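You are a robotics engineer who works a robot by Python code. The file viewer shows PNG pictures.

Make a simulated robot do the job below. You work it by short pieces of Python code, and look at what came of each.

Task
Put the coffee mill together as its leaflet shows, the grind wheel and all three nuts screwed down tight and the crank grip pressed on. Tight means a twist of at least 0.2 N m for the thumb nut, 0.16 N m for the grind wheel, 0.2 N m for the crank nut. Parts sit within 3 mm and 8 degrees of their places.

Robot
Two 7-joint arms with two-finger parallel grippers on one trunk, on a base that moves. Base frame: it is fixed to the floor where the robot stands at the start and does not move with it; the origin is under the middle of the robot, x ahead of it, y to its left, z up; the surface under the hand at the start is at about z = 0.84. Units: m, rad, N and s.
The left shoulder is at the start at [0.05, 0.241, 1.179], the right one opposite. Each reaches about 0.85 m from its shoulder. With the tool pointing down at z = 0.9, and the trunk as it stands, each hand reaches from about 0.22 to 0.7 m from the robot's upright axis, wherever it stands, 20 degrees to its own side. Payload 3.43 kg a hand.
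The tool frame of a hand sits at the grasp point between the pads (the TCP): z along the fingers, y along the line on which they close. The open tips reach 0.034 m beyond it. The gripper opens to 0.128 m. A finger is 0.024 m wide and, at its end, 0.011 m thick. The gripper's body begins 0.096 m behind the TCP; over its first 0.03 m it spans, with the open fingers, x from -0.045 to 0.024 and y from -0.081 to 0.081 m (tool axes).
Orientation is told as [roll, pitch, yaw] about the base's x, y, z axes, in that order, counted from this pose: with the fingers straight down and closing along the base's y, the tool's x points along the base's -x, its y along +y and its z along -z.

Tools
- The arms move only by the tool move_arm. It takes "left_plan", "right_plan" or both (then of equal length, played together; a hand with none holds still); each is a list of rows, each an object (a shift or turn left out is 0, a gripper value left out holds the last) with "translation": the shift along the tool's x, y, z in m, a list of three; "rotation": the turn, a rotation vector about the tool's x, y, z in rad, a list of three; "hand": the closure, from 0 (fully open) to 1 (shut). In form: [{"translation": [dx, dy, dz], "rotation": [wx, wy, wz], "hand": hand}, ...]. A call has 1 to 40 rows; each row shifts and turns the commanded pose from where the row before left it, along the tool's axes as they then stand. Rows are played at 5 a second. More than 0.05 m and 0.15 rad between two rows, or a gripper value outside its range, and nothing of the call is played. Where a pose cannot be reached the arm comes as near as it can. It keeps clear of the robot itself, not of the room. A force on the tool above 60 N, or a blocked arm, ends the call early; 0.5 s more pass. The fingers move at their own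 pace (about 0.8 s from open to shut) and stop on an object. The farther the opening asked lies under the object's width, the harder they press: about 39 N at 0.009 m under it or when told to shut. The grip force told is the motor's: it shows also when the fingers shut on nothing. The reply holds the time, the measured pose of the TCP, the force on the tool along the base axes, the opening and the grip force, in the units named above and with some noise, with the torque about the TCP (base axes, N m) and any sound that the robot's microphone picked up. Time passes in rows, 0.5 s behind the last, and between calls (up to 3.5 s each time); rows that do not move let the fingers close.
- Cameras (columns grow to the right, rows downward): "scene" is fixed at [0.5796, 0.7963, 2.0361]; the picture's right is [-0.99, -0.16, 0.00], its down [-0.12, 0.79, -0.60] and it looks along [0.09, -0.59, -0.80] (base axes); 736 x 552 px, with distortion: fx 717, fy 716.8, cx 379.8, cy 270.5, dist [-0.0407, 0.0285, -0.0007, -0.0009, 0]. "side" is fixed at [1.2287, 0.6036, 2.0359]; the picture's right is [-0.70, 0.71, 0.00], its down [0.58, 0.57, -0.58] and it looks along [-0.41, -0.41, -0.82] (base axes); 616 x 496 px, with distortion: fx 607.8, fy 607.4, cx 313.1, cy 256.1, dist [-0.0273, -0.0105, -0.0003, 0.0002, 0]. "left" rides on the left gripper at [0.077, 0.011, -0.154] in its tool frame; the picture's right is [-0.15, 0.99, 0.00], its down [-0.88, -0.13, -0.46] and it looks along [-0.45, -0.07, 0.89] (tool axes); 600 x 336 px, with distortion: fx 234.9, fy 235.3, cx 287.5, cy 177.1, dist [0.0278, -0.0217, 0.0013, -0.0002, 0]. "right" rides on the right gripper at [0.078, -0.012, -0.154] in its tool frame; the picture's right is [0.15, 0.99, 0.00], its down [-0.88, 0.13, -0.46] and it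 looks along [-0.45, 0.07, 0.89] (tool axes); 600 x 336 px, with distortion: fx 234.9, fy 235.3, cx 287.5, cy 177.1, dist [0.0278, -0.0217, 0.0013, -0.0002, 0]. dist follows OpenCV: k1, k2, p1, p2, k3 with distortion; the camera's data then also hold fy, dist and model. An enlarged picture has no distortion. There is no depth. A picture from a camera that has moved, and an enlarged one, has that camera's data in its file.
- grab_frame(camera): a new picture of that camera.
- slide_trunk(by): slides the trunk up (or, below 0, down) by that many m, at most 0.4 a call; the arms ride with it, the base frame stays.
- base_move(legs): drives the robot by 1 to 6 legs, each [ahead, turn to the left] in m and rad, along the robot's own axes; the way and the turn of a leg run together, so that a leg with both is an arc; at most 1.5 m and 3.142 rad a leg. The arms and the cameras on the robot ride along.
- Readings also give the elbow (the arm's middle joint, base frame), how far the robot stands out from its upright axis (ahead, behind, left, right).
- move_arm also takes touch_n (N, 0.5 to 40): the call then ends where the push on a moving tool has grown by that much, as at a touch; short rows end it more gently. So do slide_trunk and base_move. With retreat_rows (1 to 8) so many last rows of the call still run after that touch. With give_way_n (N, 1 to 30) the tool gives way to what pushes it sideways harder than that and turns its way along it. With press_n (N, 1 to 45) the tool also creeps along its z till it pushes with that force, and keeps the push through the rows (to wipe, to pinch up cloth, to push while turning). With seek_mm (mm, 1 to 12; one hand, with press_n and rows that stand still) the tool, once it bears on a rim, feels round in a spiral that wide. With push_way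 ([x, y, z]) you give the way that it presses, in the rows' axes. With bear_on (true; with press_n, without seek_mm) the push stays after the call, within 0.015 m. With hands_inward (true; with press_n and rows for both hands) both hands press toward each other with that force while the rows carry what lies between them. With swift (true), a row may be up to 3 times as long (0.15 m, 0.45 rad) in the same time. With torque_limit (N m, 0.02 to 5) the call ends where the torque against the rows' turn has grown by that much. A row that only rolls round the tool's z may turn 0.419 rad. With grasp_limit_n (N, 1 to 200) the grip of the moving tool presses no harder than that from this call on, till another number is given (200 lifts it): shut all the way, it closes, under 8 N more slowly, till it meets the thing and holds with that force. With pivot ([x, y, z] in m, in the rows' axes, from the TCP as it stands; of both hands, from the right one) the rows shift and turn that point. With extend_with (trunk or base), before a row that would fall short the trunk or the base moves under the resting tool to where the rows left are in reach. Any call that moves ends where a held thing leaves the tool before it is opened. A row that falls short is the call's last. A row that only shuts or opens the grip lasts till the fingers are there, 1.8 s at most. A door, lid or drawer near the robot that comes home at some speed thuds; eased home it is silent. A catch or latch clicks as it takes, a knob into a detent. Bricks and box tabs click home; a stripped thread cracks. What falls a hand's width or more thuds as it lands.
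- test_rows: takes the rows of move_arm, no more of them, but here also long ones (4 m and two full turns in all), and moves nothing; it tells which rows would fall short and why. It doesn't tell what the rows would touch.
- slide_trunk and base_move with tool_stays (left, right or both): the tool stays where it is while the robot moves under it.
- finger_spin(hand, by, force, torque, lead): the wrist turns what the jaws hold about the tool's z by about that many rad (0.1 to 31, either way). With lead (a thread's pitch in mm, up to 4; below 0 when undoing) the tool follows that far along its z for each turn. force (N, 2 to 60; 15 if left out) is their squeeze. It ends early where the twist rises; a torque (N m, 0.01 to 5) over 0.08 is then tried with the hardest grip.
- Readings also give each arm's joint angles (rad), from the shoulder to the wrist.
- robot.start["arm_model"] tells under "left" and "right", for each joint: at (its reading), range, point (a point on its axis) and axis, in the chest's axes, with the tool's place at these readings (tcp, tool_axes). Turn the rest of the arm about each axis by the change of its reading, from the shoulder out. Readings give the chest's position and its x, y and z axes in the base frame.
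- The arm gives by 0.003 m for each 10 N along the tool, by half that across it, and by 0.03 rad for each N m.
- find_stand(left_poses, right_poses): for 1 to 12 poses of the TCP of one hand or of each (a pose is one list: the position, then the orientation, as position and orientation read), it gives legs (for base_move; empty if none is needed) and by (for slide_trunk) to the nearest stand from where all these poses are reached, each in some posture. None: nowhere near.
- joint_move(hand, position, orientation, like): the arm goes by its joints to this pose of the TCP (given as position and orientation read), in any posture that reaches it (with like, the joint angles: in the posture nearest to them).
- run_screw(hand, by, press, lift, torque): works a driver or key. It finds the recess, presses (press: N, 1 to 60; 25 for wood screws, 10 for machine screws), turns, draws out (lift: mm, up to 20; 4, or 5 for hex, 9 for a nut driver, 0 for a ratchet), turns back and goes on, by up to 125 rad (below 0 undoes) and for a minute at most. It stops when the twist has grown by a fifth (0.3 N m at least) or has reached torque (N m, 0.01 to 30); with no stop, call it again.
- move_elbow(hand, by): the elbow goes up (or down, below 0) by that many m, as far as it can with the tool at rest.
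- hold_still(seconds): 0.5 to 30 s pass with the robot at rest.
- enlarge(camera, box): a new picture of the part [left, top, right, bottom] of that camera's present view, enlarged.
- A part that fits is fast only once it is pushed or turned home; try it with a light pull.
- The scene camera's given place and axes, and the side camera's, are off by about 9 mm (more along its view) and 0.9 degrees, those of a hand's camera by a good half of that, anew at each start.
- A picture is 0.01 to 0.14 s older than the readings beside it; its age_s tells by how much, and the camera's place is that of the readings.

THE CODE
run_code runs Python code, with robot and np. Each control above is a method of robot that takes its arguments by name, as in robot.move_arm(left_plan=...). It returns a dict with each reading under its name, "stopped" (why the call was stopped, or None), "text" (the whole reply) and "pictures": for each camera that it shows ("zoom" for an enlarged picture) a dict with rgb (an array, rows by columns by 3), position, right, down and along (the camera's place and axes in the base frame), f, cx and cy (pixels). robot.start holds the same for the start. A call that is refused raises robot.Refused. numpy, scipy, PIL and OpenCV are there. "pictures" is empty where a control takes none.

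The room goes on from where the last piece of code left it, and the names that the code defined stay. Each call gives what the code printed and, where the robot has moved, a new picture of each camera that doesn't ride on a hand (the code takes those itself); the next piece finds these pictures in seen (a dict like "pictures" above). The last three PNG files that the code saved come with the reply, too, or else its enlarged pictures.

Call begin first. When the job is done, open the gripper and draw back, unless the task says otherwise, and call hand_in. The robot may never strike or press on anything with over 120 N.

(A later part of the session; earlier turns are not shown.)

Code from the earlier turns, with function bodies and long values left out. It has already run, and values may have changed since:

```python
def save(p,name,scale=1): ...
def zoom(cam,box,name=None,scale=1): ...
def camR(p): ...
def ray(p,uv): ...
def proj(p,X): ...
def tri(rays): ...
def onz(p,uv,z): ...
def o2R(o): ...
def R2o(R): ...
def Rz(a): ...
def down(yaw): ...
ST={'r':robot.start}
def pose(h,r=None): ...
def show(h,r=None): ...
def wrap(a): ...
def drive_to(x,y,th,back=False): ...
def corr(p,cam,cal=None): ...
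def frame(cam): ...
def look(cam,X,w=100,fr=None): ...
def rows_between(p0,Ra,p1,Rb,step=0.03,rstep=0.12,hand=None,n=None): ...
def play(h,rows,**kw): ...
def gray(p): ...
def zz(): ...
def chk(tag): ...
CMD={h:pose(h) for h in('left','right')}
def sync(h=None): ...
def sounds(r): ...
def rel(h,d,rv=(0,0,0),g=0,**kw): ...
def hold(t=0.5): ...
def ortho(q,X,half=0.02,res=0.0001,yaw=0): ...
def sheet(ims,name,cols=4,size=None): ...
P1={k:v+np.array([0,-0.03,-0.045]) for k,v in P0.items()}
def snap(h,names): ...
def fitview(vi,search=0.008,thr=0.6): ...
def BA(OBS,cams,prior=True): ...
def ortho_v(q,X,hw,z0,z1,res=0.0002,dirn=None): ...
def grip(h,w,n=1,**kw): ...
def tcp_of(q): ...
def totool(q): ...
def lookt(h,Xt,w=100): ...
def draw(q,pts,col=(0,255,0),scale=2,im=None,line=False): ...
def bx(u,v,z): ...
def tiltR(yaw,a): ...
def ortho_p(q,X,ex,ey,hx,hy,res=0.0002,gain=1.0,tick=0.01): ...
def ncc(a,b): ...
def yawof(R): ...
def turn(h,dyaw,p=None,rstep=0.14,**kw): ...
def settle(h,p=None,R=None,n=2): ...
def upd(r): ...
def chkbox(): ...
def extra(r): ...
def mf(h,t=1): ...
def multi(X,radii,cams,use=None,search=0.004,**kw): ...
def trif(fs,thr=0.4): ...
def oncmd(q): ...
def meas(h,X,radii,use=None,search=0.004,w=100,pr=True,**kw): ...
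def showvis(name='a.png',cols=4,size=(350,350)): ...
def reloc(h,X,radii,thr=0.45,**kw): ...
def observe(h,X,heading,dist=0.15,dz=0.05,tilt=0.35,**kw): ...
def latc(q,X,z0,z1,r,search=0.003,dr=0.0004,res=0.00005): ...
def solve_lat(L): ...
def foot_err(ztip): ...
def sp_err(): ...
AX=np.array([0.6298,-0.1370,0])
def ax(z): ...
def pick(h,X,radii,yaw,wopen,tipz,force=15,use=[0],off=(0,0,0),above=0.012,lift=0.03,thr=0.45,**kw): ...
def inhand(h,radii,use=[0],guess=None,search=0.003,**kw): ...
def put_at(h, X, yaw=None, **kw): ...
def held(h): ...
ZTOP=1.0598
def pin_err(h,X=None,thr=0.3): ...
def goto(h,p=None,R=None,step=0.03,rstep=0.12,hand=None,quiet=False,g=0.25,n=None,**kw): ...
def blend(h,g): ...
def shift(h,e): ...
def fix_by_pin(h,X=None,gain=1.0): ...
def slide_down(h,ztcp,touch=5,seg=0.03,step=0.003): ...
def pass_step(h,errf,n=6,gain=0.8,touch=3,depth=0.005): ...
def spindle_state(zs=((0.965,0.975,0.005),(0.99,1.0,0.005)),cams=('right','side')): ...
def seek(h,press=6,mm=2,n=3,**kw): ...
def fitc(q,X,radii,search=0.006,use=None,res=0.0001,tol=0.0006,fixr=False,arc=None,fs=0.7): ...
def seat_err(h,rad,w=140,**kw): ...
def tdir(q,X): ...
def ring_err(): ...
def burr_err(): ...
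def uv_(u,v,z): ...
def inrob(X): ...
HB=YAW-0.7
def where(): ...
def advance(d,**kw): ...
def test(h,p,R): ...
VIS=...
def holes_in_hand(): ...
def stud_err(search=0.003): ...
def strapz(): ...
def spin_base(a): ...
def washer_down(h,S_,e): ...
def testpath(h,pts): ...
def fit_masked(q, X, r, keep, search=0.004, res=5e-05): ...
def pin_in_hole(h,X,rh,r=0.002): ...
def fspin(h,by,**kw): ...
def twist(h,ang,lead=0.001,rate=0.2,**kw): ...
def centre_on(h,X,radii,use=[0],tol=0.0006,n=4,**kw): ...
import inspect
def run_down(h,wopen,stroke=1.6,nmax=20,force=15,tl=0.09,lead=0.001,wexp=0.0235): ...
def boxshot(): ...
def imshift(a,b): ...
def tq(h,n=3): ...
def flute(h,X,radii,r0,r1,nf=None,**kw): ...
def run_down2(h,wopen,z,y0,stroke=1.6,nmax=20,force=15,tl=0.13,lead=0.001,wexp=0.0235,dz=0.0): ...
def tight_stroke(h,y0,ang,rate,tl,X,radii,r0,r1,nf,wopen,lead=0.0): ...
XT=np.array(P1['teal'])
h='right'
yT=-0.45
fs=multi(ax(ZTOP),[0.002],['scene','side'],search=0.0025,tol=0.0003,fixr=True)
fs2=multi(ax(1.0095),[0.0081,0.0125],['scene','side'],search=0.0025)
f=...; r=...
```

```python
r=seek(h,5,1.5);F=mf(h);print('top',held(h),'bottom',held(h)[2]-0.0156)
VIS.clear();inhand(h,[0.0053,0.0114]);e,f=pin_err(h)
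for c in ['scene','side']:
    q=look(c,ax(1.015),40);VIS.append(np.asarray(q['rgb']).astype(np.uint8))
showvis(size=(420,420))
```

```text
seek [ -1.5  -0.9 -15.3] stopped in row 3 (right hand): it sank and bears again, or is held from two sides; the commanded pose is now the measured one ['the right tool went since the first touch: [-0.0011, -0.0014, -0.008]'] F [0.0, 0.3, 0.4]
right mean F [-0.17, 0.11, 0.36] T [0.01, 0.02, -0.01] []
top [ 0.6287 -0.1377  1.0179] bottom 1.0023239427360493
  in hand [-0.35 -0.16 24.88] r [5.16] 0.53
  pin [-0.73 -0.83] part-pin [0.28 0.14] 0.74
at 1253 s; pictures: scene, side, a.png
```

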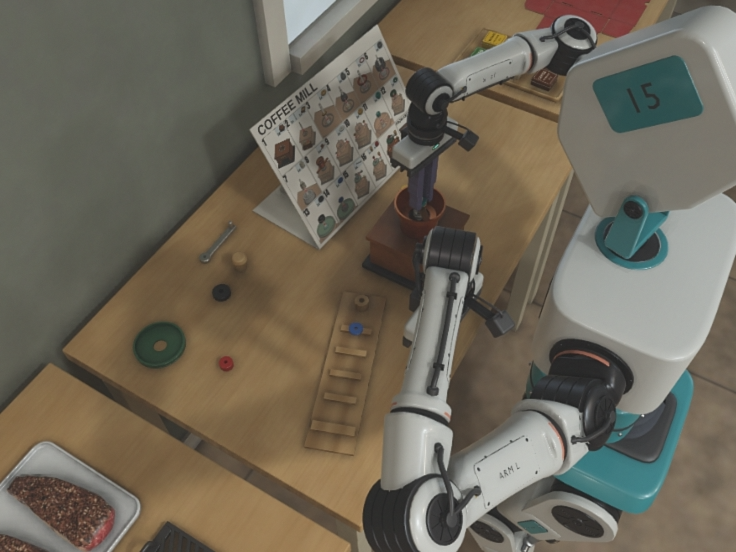

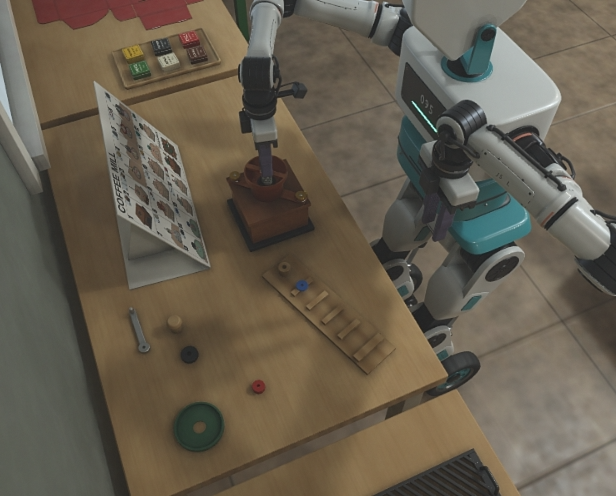

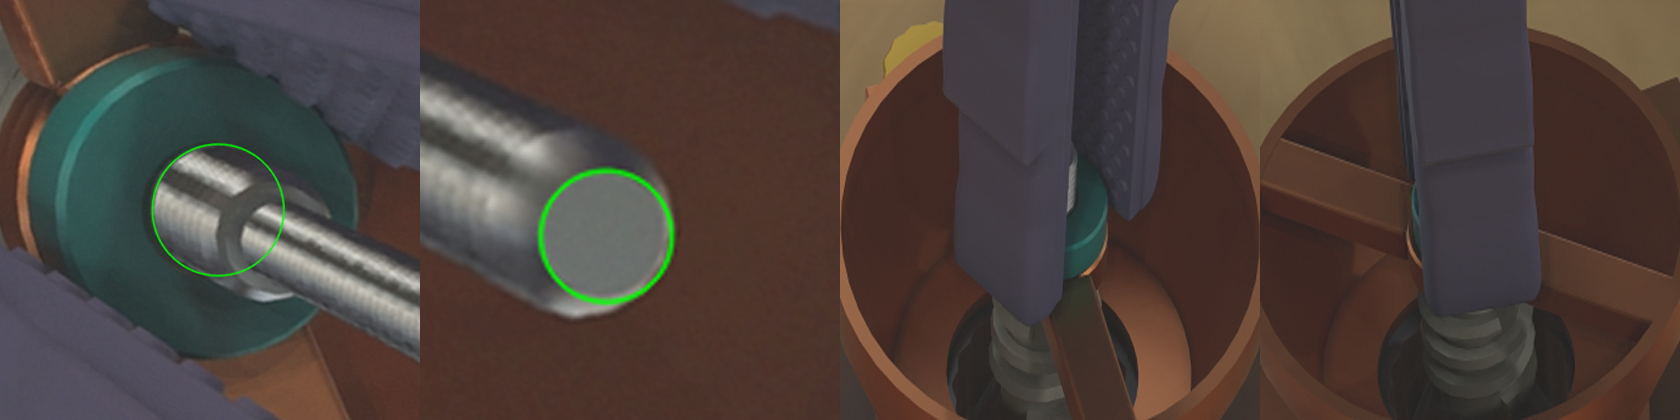

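```python
grip(h,0.036);hold()
rel(h,[0,0,0.03],step=0.006,quiet=True);goto(h,[AX[0]-0.01,AX[1]-0.01,1.125]);hold()
VIS.clear()
fs=multi(ax(1.0175)+[0,-0.001,0],[0.0053,0.0113],['scene','side','right'],search=0.003);VIS.extend([g['vis'] for g in fs]);trif(fs,0.3)
fs=multi(ax(ZTOP),[0.002],['scene','side','right'],search=0.003,tol=0.0003,fixr=True);trif(fs,0.3)
for c in ['scene','side']:
    q=look(c,ax(1.015),40);VIS.append(ortho_v(q,ax(1.0),0.025,0.985,1.035,0.0001))
showvis(cols=3,size=(480,480))
```

```text
right at [ 0.6193 -0.1462  1.125 ] err [-0.5  0.8  0. ] rot [-0.001 -0.006 -0.001] F [-0.3, 0.8, -0.4] w 0.0357 g 0.1   
  scene [ 0.6297 -0.1384  1.0175] [ 5.12 11.67] 0.36
  side [ 0.6292 -0.1379  1.0175] [ 5.01 11.6 ] 0.53
  right [ 0.6295 -0.138   1.0175] [ 5.28 11.65] 0.44
  tri [ 0.6295 -0.1378  1.0179] [0.28 0.22 0.16]
  scene [ 0.6298 -0.1375  1.0598] [2.] 0.96
  side [ 0.6297 -0.1371  1.0598] [1.98] 0.63
  right [ 0.6293 -0.1377  1.0598] [1.99] 0.53
  tri [ 0.6296 -0.1376  1.0595] [0.26 0.21 0.14]
at 1258 s; pictures: scene, side, a.png
```

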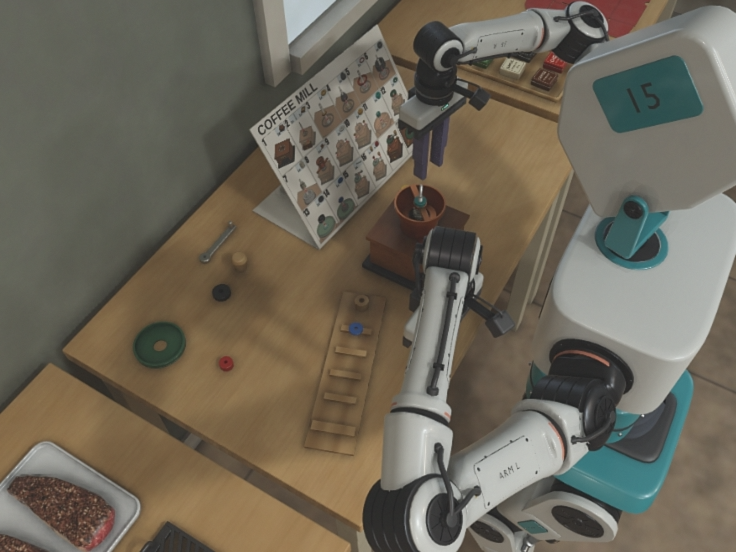

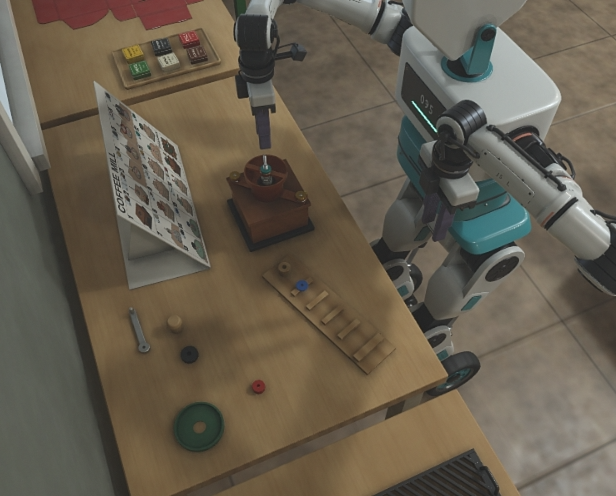

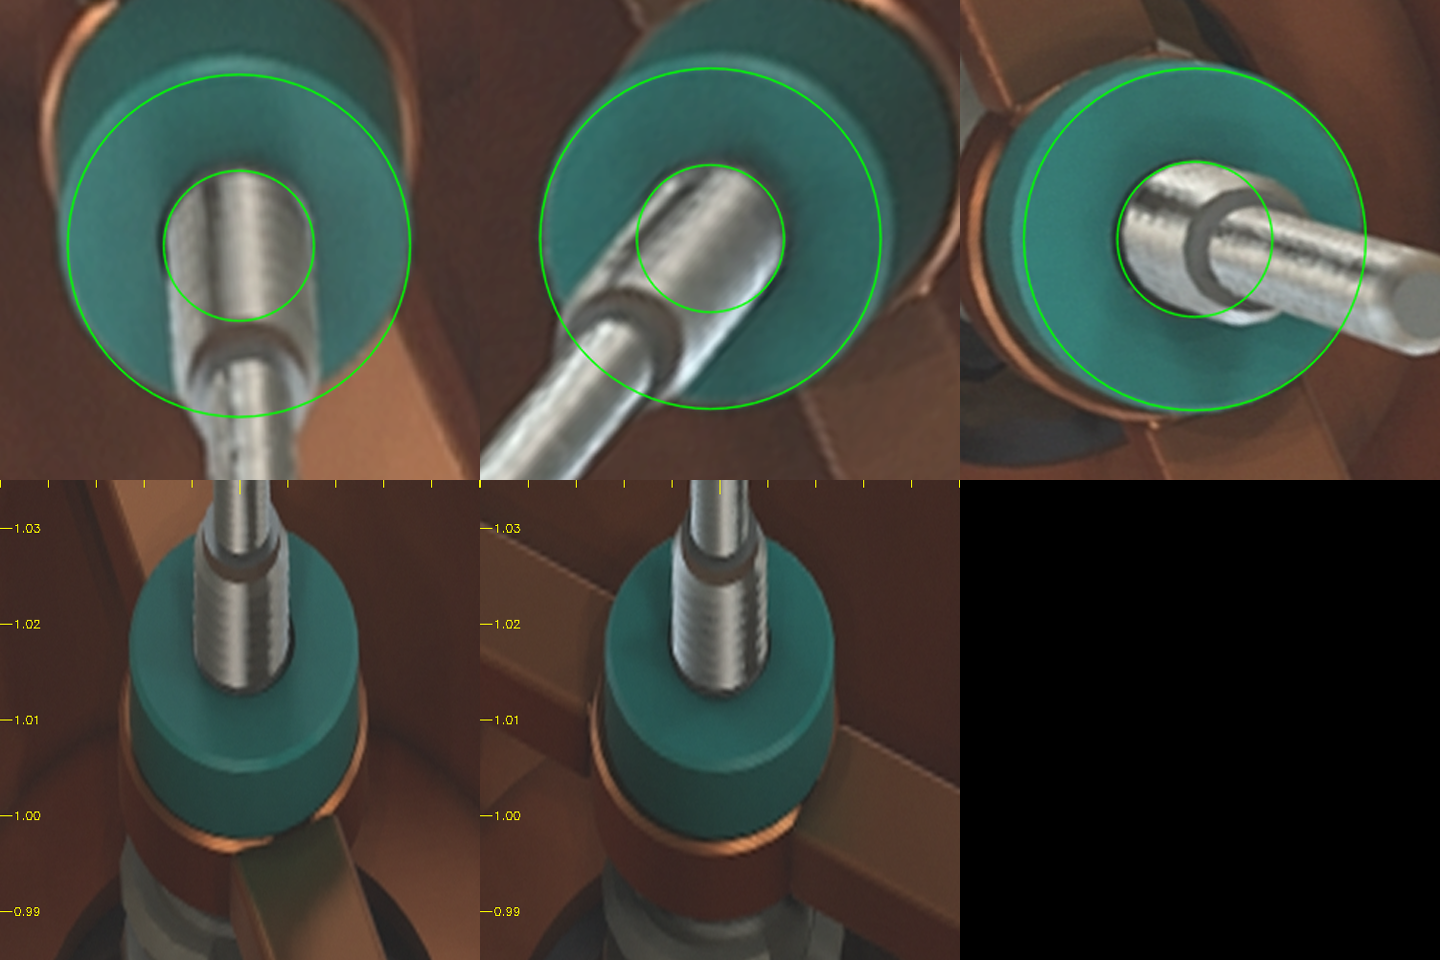

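```python
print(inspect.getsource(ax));print(type(AX),AX,HB)
AX=np.array(AX,float);AX[:2]=[0.6296,-0.1376];print(ax(1.0))
goto(h,uv_(0.176+0.33,0.23-0.30,1.125),down(-0.6));grip(h,0.06);print(ST['r']['right_joint angles'])
show('left');print(ST['r']['left_elbow'])
advance(0.08)
spin_base(-0.7)
show('left');show('right');print(ST['r']['left_joint angles'])
```

```text
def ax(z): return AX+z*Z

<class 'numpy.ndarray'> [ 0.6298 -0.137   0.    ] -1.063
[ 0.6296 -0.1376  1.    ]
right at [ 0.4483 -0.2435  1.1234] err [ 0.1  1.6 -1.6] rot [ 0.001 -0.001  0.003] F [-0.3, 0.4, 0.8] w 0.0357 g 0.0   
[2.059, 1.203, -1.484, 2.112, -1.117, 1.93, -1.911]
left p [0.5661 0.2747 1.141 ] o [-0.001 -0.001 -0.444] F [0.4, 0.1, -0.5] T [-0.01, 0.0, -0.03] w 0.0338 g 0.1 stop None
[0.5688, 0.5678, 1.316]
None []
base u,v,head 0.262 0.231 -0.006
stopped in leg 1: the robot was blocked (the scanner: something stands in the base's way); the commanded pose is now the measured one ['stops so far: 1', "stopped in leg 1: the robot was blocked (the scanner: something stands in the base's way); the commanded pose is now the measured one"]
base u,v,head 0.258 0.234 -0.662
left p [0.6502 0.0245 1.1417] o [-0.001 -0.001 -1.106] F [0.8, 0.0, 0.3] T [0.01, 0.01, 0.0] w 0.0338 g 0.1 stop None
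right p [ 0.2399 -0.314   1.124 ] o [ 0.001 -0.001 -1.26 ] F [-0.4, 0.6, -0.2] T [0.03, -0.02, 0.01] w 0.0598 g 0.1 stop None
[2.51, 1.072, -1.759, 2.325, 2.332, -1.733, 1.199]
at 1270 s; pictures: scene, side
```

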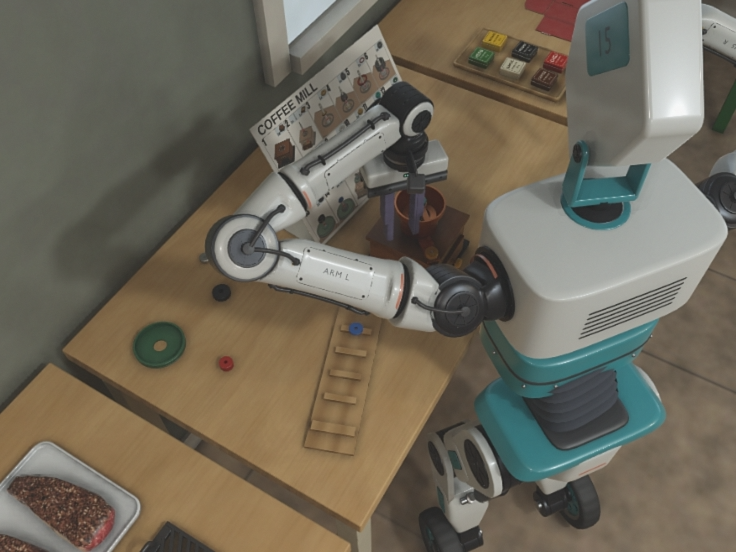

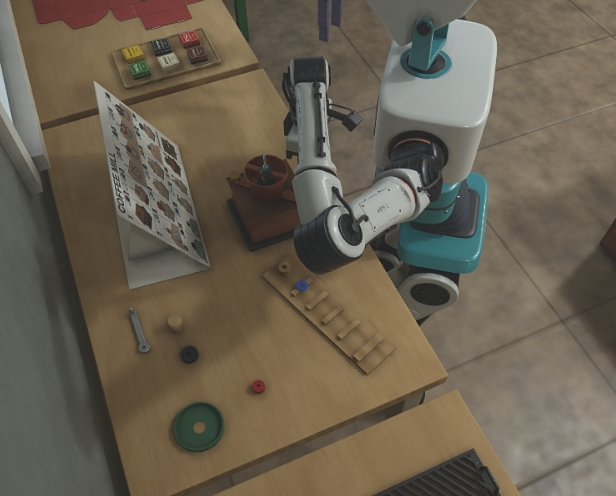

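```python
h='left'
XL=np.array(P1['lid']);print(XL)
for nm,X,z in [('lid',XL,0.876),('wheel',P1['wheel'],0.876),('crank',P1['crankhub'],0.876),('rednut',P1['rednut'],0.876),('blue',P1['blue'],0.886)]:
    print(nm,end=' ');testpath(h,[([X[0],X[1],1.0],down(-0.3)),([X[0],X[1],z],down(-0.3))])
VIS.clear()
for c in ['scene','side']:
    q=look(c,XL,90);VIS.append(ortho_v(q,XL,0.06,0.77,0.92,0.0002));VIS.append(ortho(q,XL,0.06,0.0002))
showvis(cols=4,size=(480,520))
```

```text
[1.0983 0.1573 0.8445]
lid 13 every row is in reach
wheel 11 every row is in reach
crank 13 every row is in reach
rednut 11 every row is in reach
blue 9 left hand would fall short: row 5, 7, 8, 9 (row 5: joint 4 at its end (1 is at the shoulder); short by 0.019 m and 0.087 rad; the last pose is in reach with the trunk moved by -0.15 m; with extend_with the robot looks for a place from which the rows are in reach)
at 1270 s; pictures: scene, side, a.png
```

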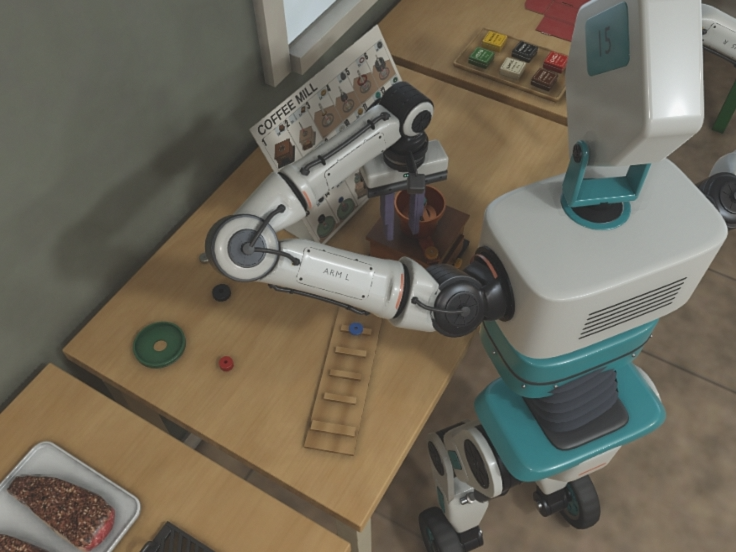

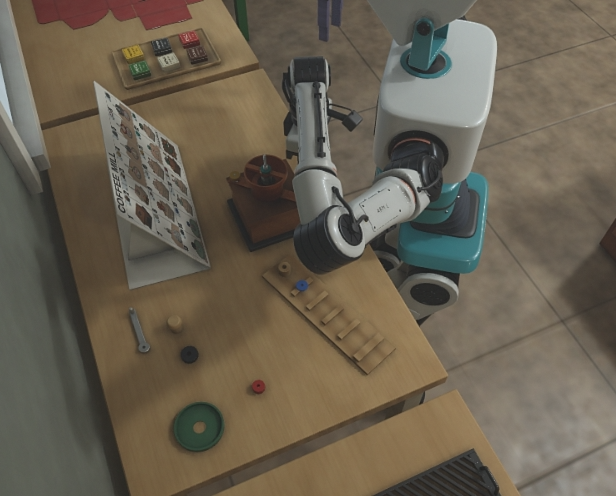

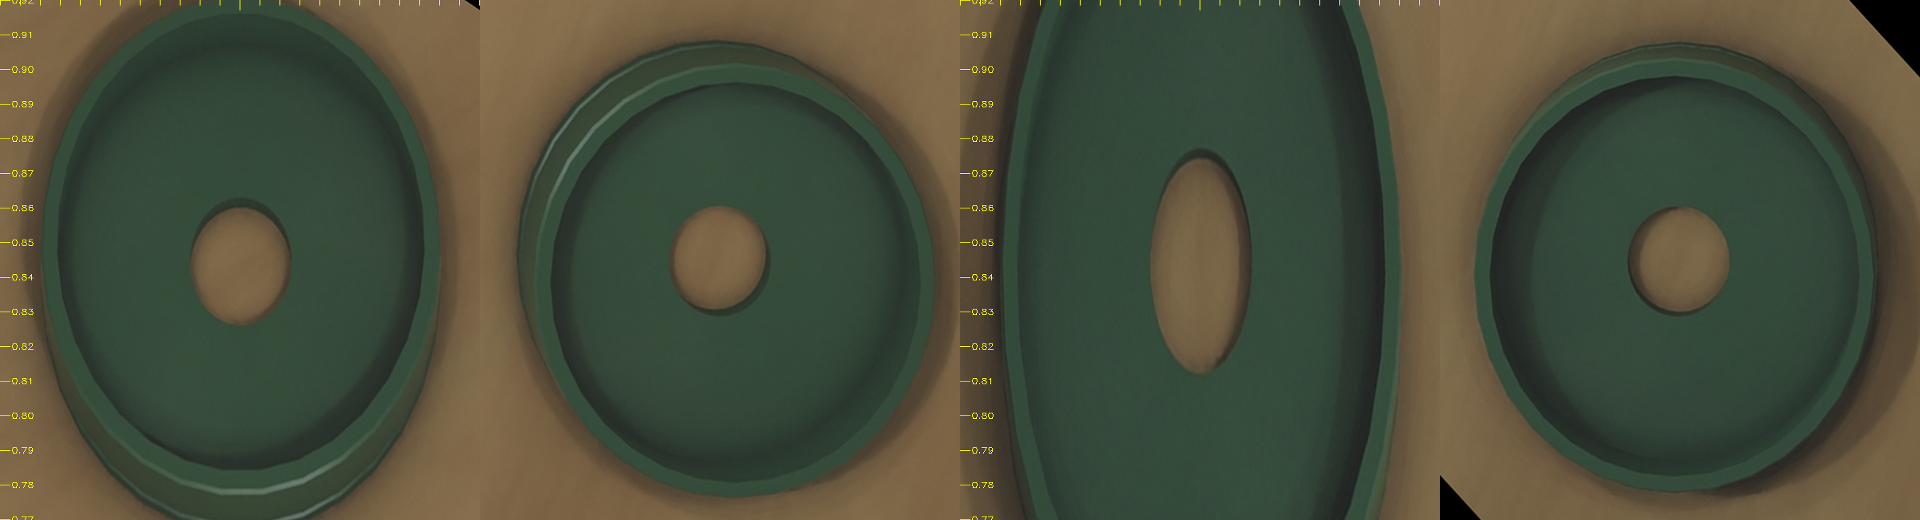

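```python
grip(h,0.118)
goto(h,[0.85,0.12,1.12],down(-0.6),quiet=True);goto(h,[XL[0],XL[1],0.97],down(-0.3));print(ST['r']['left_joint angles'])
VIS.clear();meas(h,XL,[0.0125],search=0.006)
for i,box in enumerate([[300,170,380,245],[350,125,430,200]]):
    p=robot.enlarge(camera='scene',box=box)['pictures']['zoom'];save(p,'z%d.png'%i,1.5)
import os;print(sorted(os.listdir('.'))[:80])
showvis()
```

```text
left at [0.7741 0.081  1.1276] err [-75.9 -39.    7.6] rot [-0.002  0.002 -0.195] F [0.6, -0.2, 0.2] w 0.118 g 0.1   ['left hand out of reach, approached as far as the arm can: row 6 (row 6: joint 1, 6 at its end (1 is at the shoulder); short by 0.029 m and 0.07 rad)', 'stops so far: 1']
left at [0.7773 0.0805 1.1263] err [-321.   -76.8  156.3] rot [ 0.001 -0.004 -0.485] F [-0.1, -0.2, 0.6] w 0.118 g 0.0   ['left hand out of reach, approached as far as the arm can: row 1 (row 1: joint 1, 6 at its end (1 is at the shoulder); short by 0.024 m and 0.035 rad)', 'stops so far: 1']
[2.948, 1.464, -2.286, 2.213, 2.084, -2.012, 1.061]
  meas [1.0981 0.1566 0.8445] d [-0.19 -0.71] r [12.76] 0.92
['.link', '.mark', '.new', '.shown', 'a.png', 'b.png', 'c.png', 'l.png', 'now.json', 'pics', 'printed.txt', 'r.png', 'z0.png', 'z1.png']
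at 1275 s; pictures: scene, side, z0.png, z1.png, a.png
```

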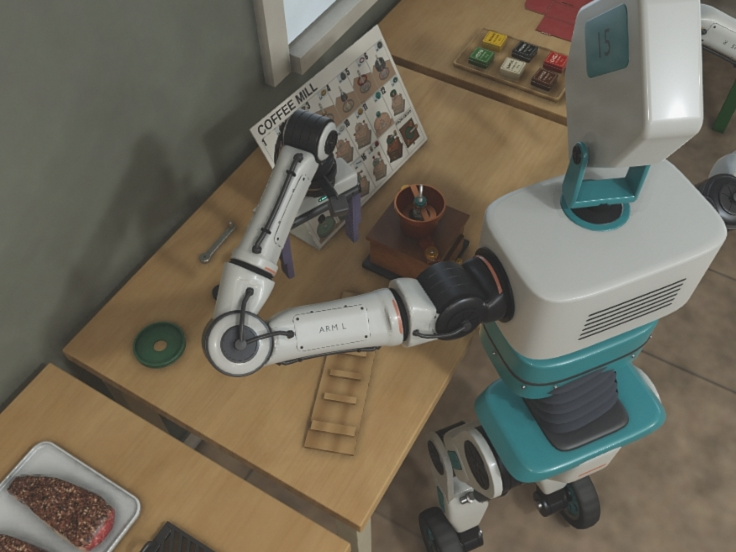

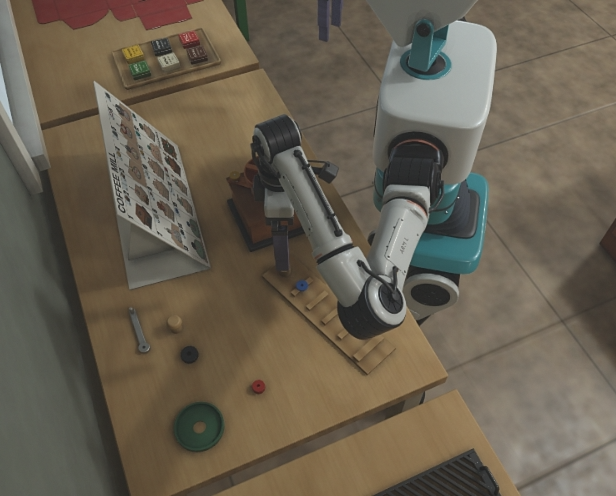

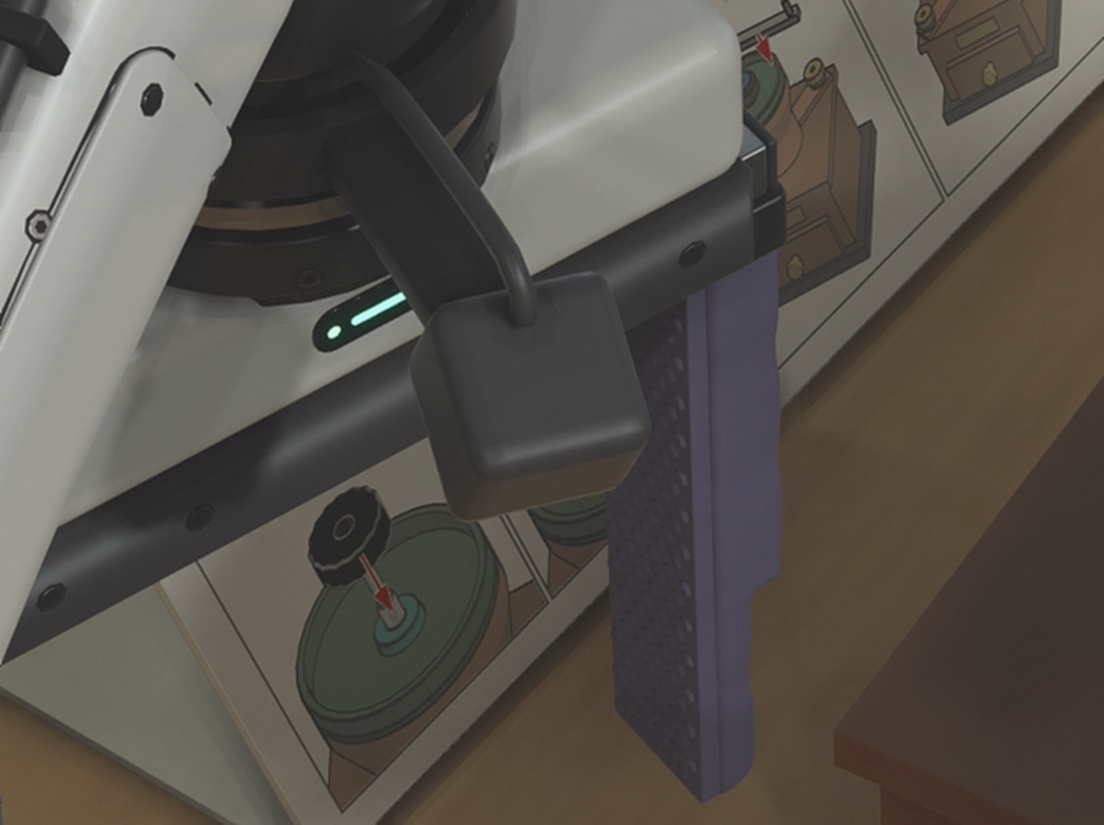

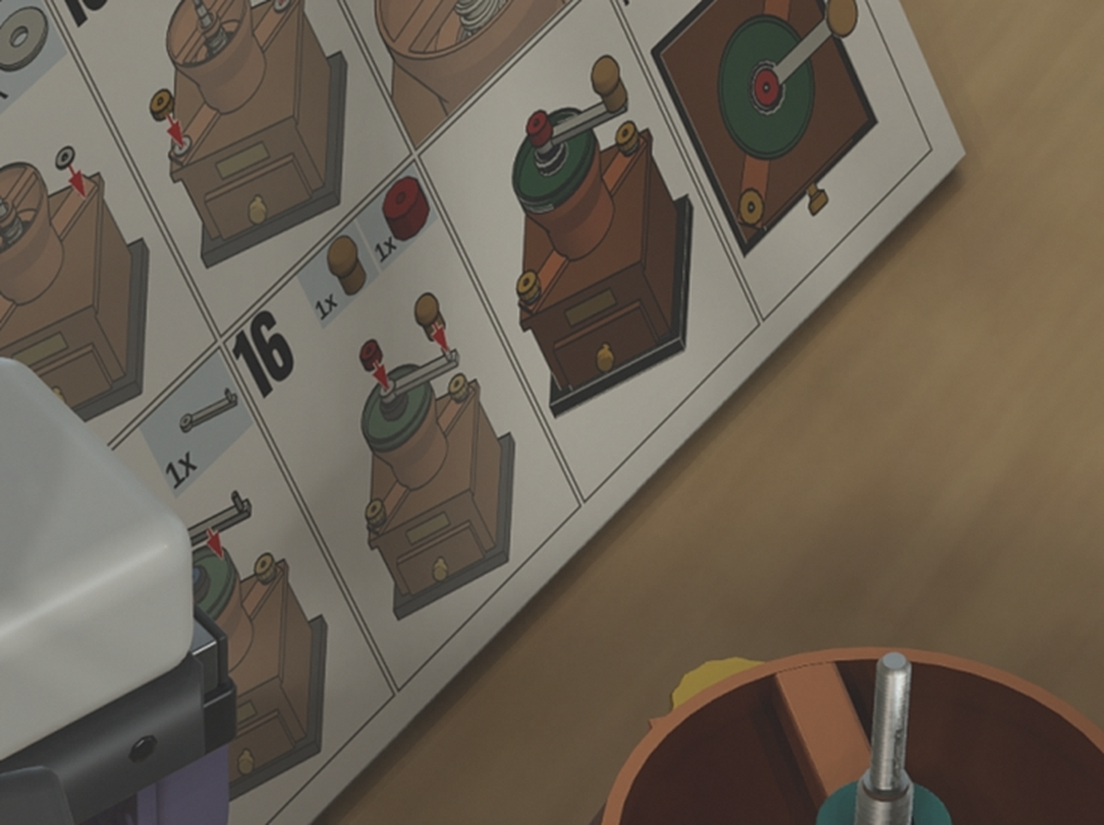

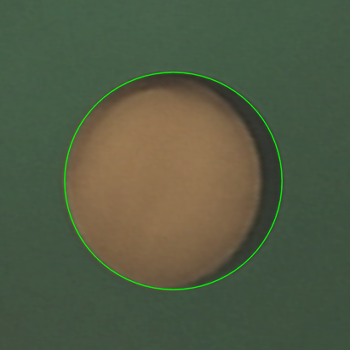

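```python
sync()
def okpath(h,pts,pr=True):
    rows=[];a,Ra=CMD[h]
    for p,R in pts: p=np.array(p,float);rows+=rows_between(a,Ra,p,R,0.03,0.12);a,Ra=p,R
    if len(rows)>40:
        rows=[];a,Ra=CMD[h]
        for p,R in pts: p=np.array(p,float);rows+=rows_between(a,Ra,p,R,0.05,0.15);a,Ra=p,R
    t=robot.test_rows(**{h+'_plan':rows})['text']
    if pr: print(len(rows),t[-400:])
    return 'every row is in reach' in t
def travel(h,pts,**kw):
    if not okpath(h,pts): return False
    for i,(p,R) in enumerate(pts):
        r=goto(h,p,R,quiet=i<len(pts)-1,**kw)
        if r['stopped'] or 'out of reach' in r['text']: print('travel ended at',i);return False
    return True
print(ST['r']['trunk travel left (down, up)'])
r=upd(robot.slide_trunk(by=0.035));hold();sync();print(r['stopped'],extra(r),ST['r']['trunk travel left (down, up)']);show('left')
p=CMD[h][0];y=yawof(CMD[h][1])
travel(h,[([p[0]+0.02,p[1]-0.01,1.06],down(y)),([0.92,0.10,1.02],down(-0.6)),([XL[0],XL[1],0.97],down(-0.3))]);print(ST['r']['left_joint angles'])
```

```text
[-0.354, 0.047]
None ['stops so far: 1'] [-0.389, 0.012]
left p [0.7773 0.0816 1.16  ] o [ 0.003 -0.004 -0.785] F [0.7, 0.8, -1.1] T [-0.01, -0.01, 0.0] w 0.118 g 0.1 stop None
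16 every row is in reach
left at [1.0993 0.1554 0.9711] err [ 1.  -1.9  1.1] rot [ 0.002  0.004 -0.001] F [0.3, 0.4, -0.3] w 0.118 g 0.0   ['stops so far: 1']
[1.986, 1.457, -2.124, 1.077, 1.679, -1.473, 0.333]
at 1283 s; pictures: scene, side
```

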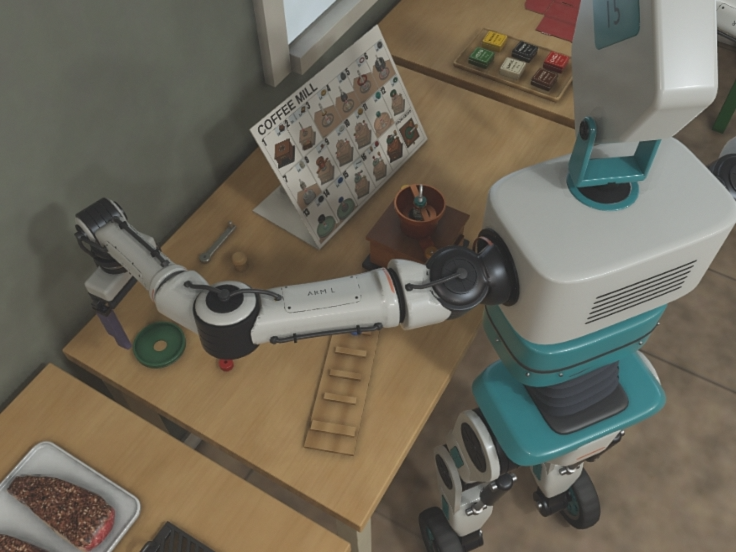

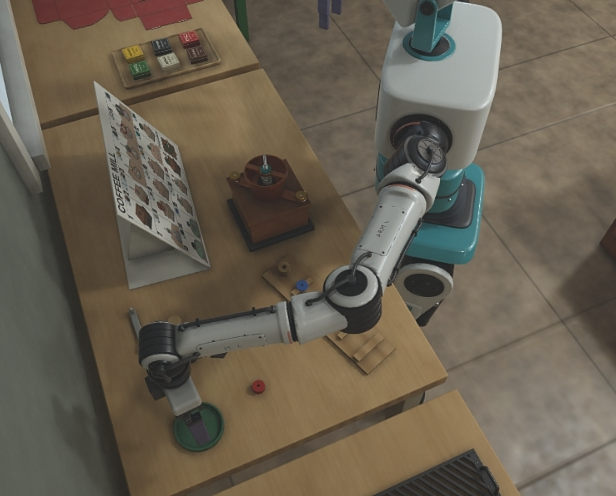

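```python
def extra(r):
    std=('clock','left_','right_','trunk travel','robot x','stands out','chest','left joints allow','right joints allow','stopped in row','stops so far')
    return [l for l in r['text'].split('\n') if not l.startswith(std)]
for i,box in enumerate([[295,160,405,243],[365,75,430,150]]):
    p=robot.enlarge(camera='scene',box=box)['pictures']['zoom'];save(p,'z%d.png'%i,1.5)
VIS.clear()
okpath(h,[([XL[0],XL[1],0.877],down(-0.3))])
pick(h,XL,[0.0125],-0.3,0.118,0.8445,force=15,above=0.02)
showvis()
```

```text
4 every row is in reach
left at [1.0976 0.1592 0.8958] err [-0.7  1.9 -0.7] rot [ 0.002  0.004 -0.001] F [-0.2, -0.4, -0.2] w 0.118 g 0.2   
  meas [1.0988 0.1576 0.8445] d [0.49 0.24] r [12.78] 0.94
left at [1.0996 0.1564 0.8749] err [ 1.3 -0.9 -1.6] rot [ 0.001  0.002 -0.001] F [0.1, -0.3, -0.3] w 0.118 g 0.1   
  meas [1.097  0.1577 0.8445] d [-1.29  0.42] r [12.25] 0.6
  meas [1.0987 0.1566 0.8445] d [ 0.38 -0.75] r [12.82] 0.97
  meas [1.0986 0.1577 0.8445] d [0.26 0.35] r [12.82] 0.94
gripped 0.0989 15.4 [-0.08, 0.13, 0.06]
left at [1.0999 0.1574 0.9054] err [ 1.6  0.1 -1.1] rot [ 0.001  0.002 -0.001] F [-0.6, -0.2, -0.8] w 0.0989 g 14.8   
  in hand [ 0.46  0.15 31.96] r [12.2] 0.53
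at 1295 s; pictures: scene, side, z0.png, z1.png, a.png
```

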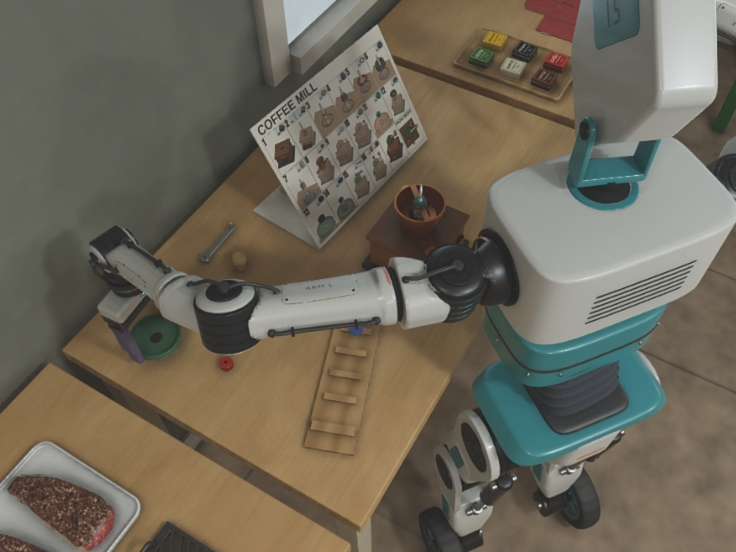

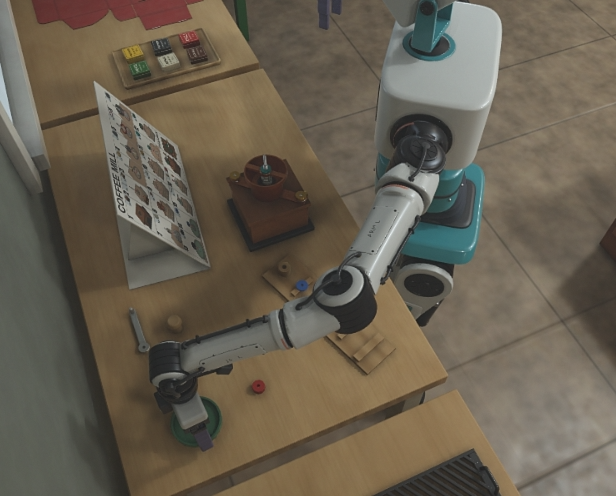

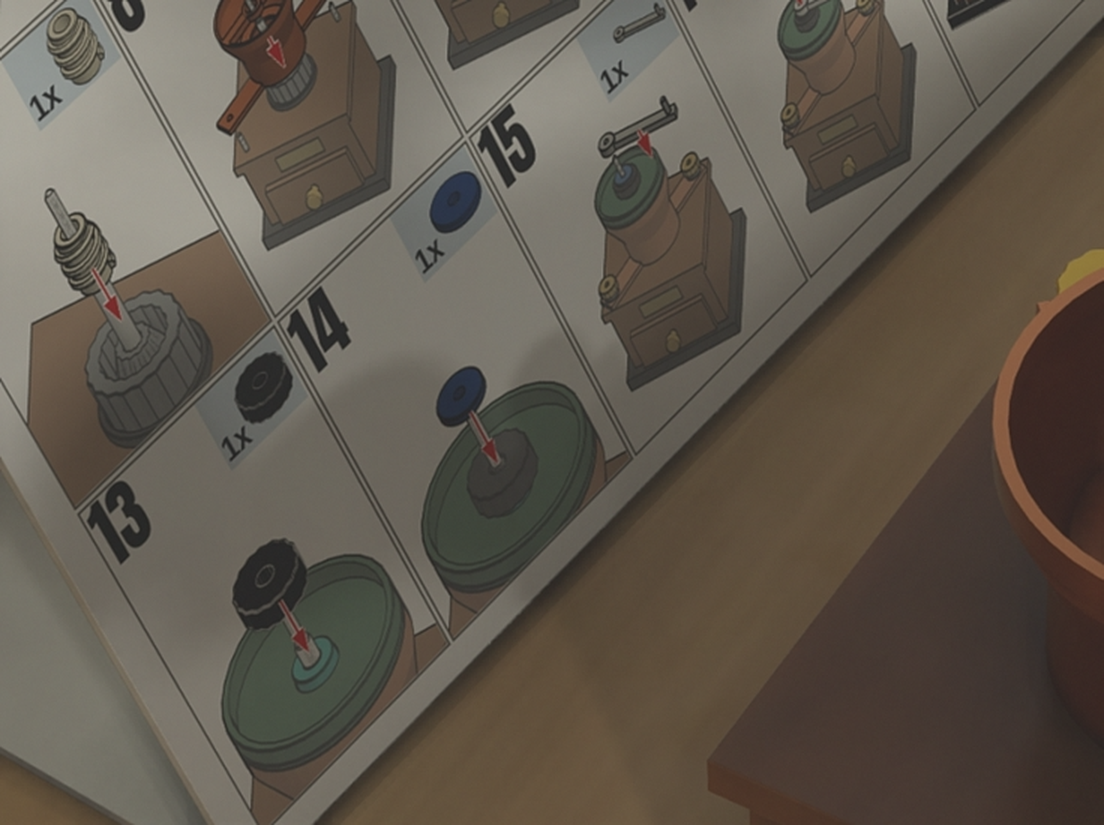

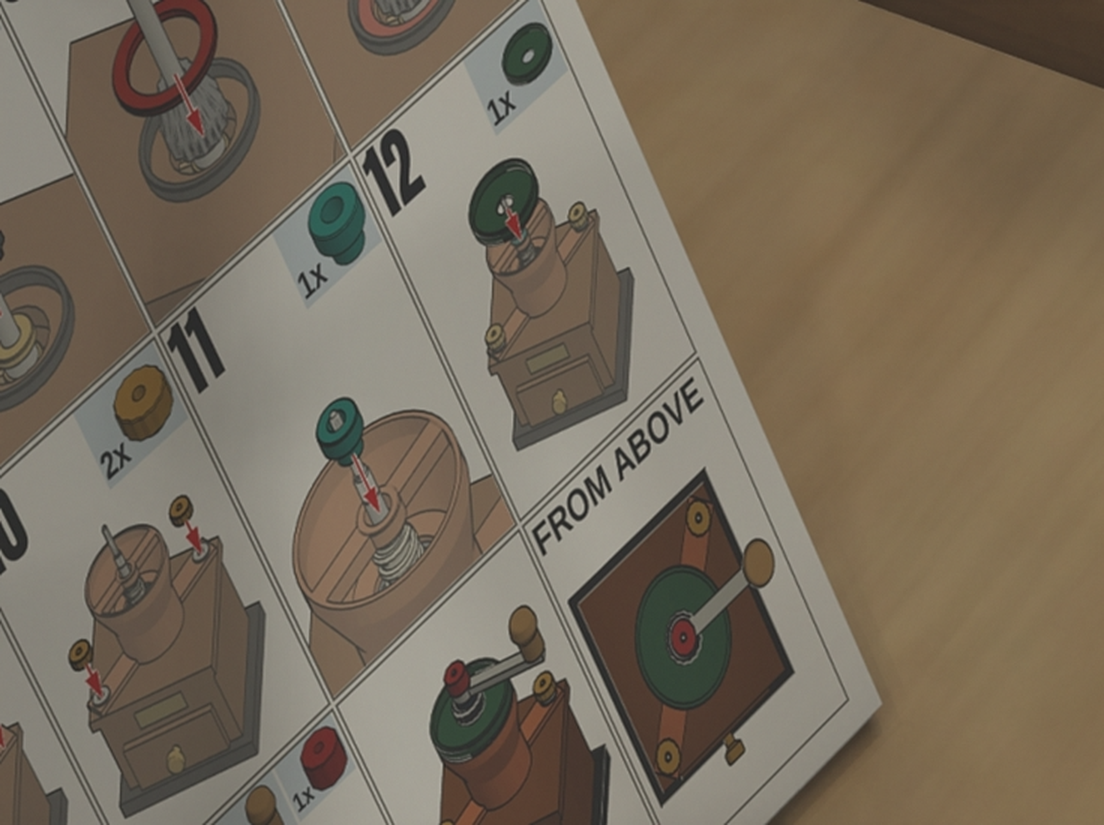

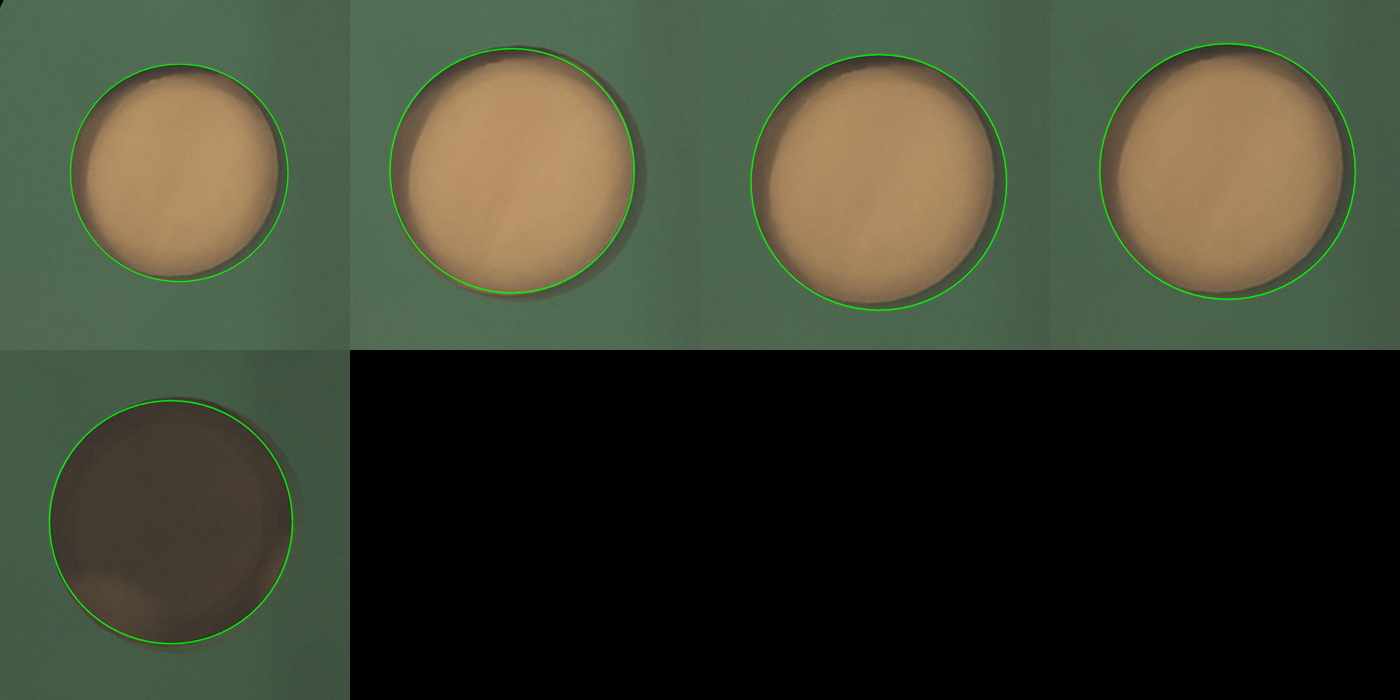

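```python
yL=-1.1
pts=[([XL[0]-0.03,XL[1]-0.01,1.0],down(-0.3)),(uv_(0.80,0.35,1.07),down(-0.7)),(uv_(0.72,0.24,1.115),down(yL)),(ax(1.115),down(yL))]
print(travel(h,pts));print(ST['r']['left_joint angles'])
hold();VIS.clear()
inhand(h,[0.0128],fixr=True,tol=0.0004)
e,f=pin_err(h)
showvis();save(frame(h),'l.png',2)
```

```text
23 every row is in reach
left at [ 0.6319 -0.1408  1.1154] err [ 2.3 -3.2  0.4] rot [0.    0.001 0.004] F [-0.3, -0.1, -1.1] w 0.0989 g 15.0   
True
[2.025, 0.639, -1.676, 1.955, 1.97, -1.592, 1.234]
  in hand [-0.27  0.06 31.95] r [12.83] 0.87
  pin [0.29 1.81] part-pin [ 0.45 -2.81] 0.51
at 1304 s; pictures: scene, side, a.png, l.png
```

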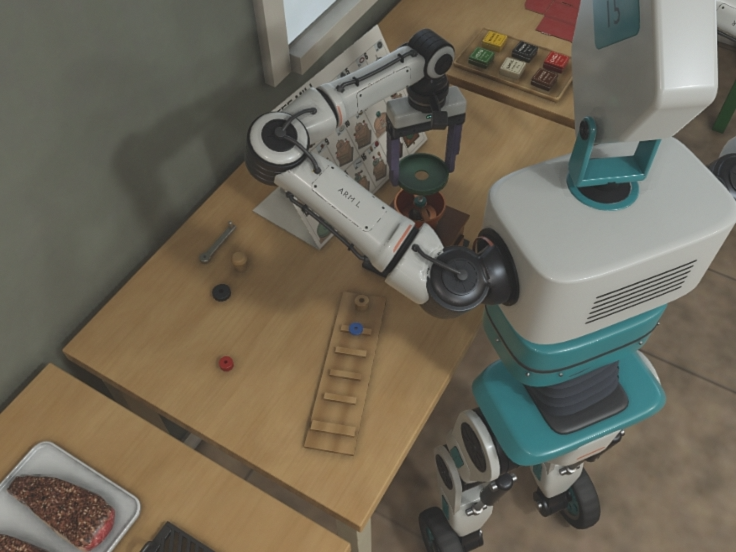

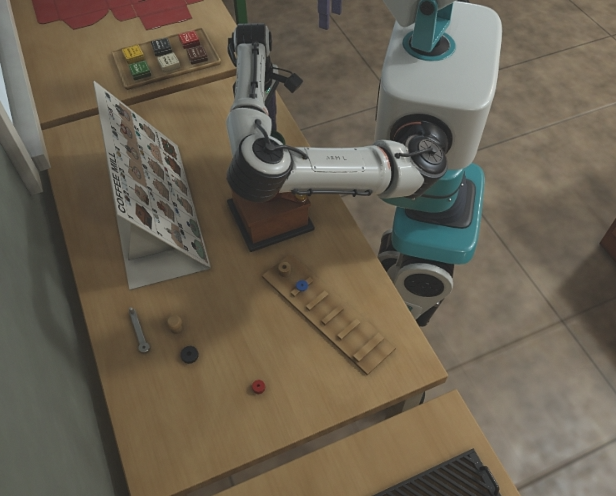

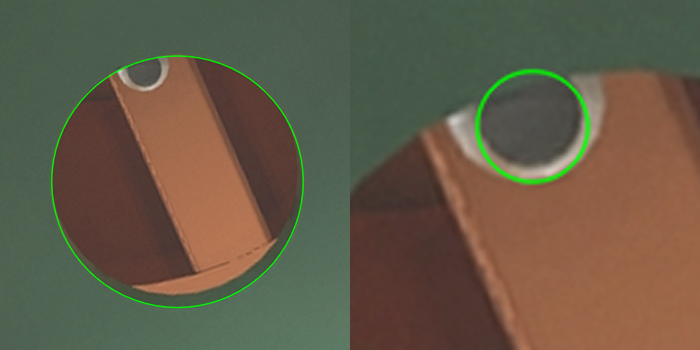

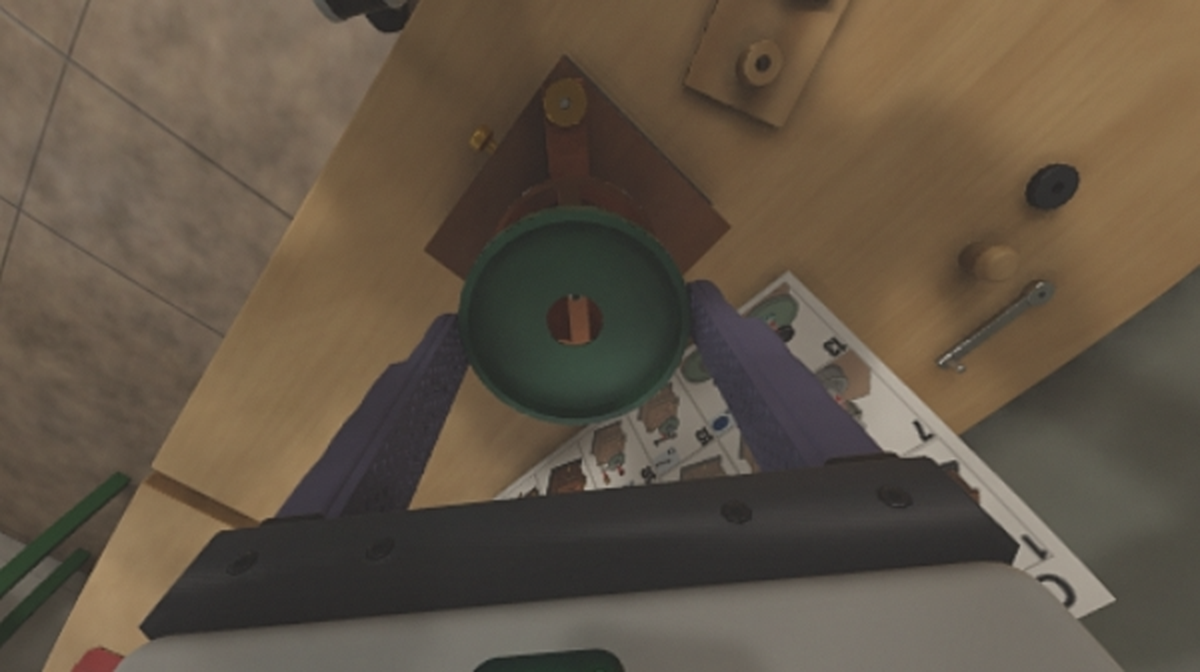

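```python
shift(h,ax(ZTOP)-f['X'])
VIS.clear()
put_at(h,ax(1.068),g=0,step=0.01);hold()
fix_by_pin(h)
put_at(h,ax(1.04),g=0,step=0.004,touch_n=3);hold()
fix_by_pin(h)
put_at(h,ax(1.024),g=0,step=0.003,touch_n=3);hold()
for i in range(3):
    e,f=pin_err(h)
    if np.linalg.norm(e)<0.0005 or f['good']<0.35: break
    rel(h,-0.8*e,quiet=True);hold()
inhand(h,[0.0128],fixr=True,tol=0.0004)
showvis()
```

```text
left at [ 0.6305 -0.1369  1.0997] err [ 1.1  0.5 -0.3] rot [ 0.001  0.    -0.001] F [-0.1, 0.0, -1.3] w 0.0989 g 15.3   
  pin [-0.22 -0.02] part-pin [0.22 0.02] 0.7
left at [ 0.6302 -0.137   1.0704] err [ 0.8  0.4 -1.6] rot [ 0.    -0.001  0.005] F [-0.4, 0.5, -0.8] w 0.0989 g 14.7   
  pin [-0.18 -0.97] part-pin [0.18 0.97] 0.76
left at [ 0.6299 -0.1369  1.0557] err [ 0.5  0.5 -0.3] rot [ 0.001 -0.001  0.001] F [-0.4, 0.2, -0.8] w 0.0989 g 15.0   
  pin [ 0.12 -0.38] part-pin [-0.12  0.38] 0.77
  in hand [-0.24  0.05 31.95] r [12.83] 0.87
at 1310 s; pictures: scene, side, a.png
```

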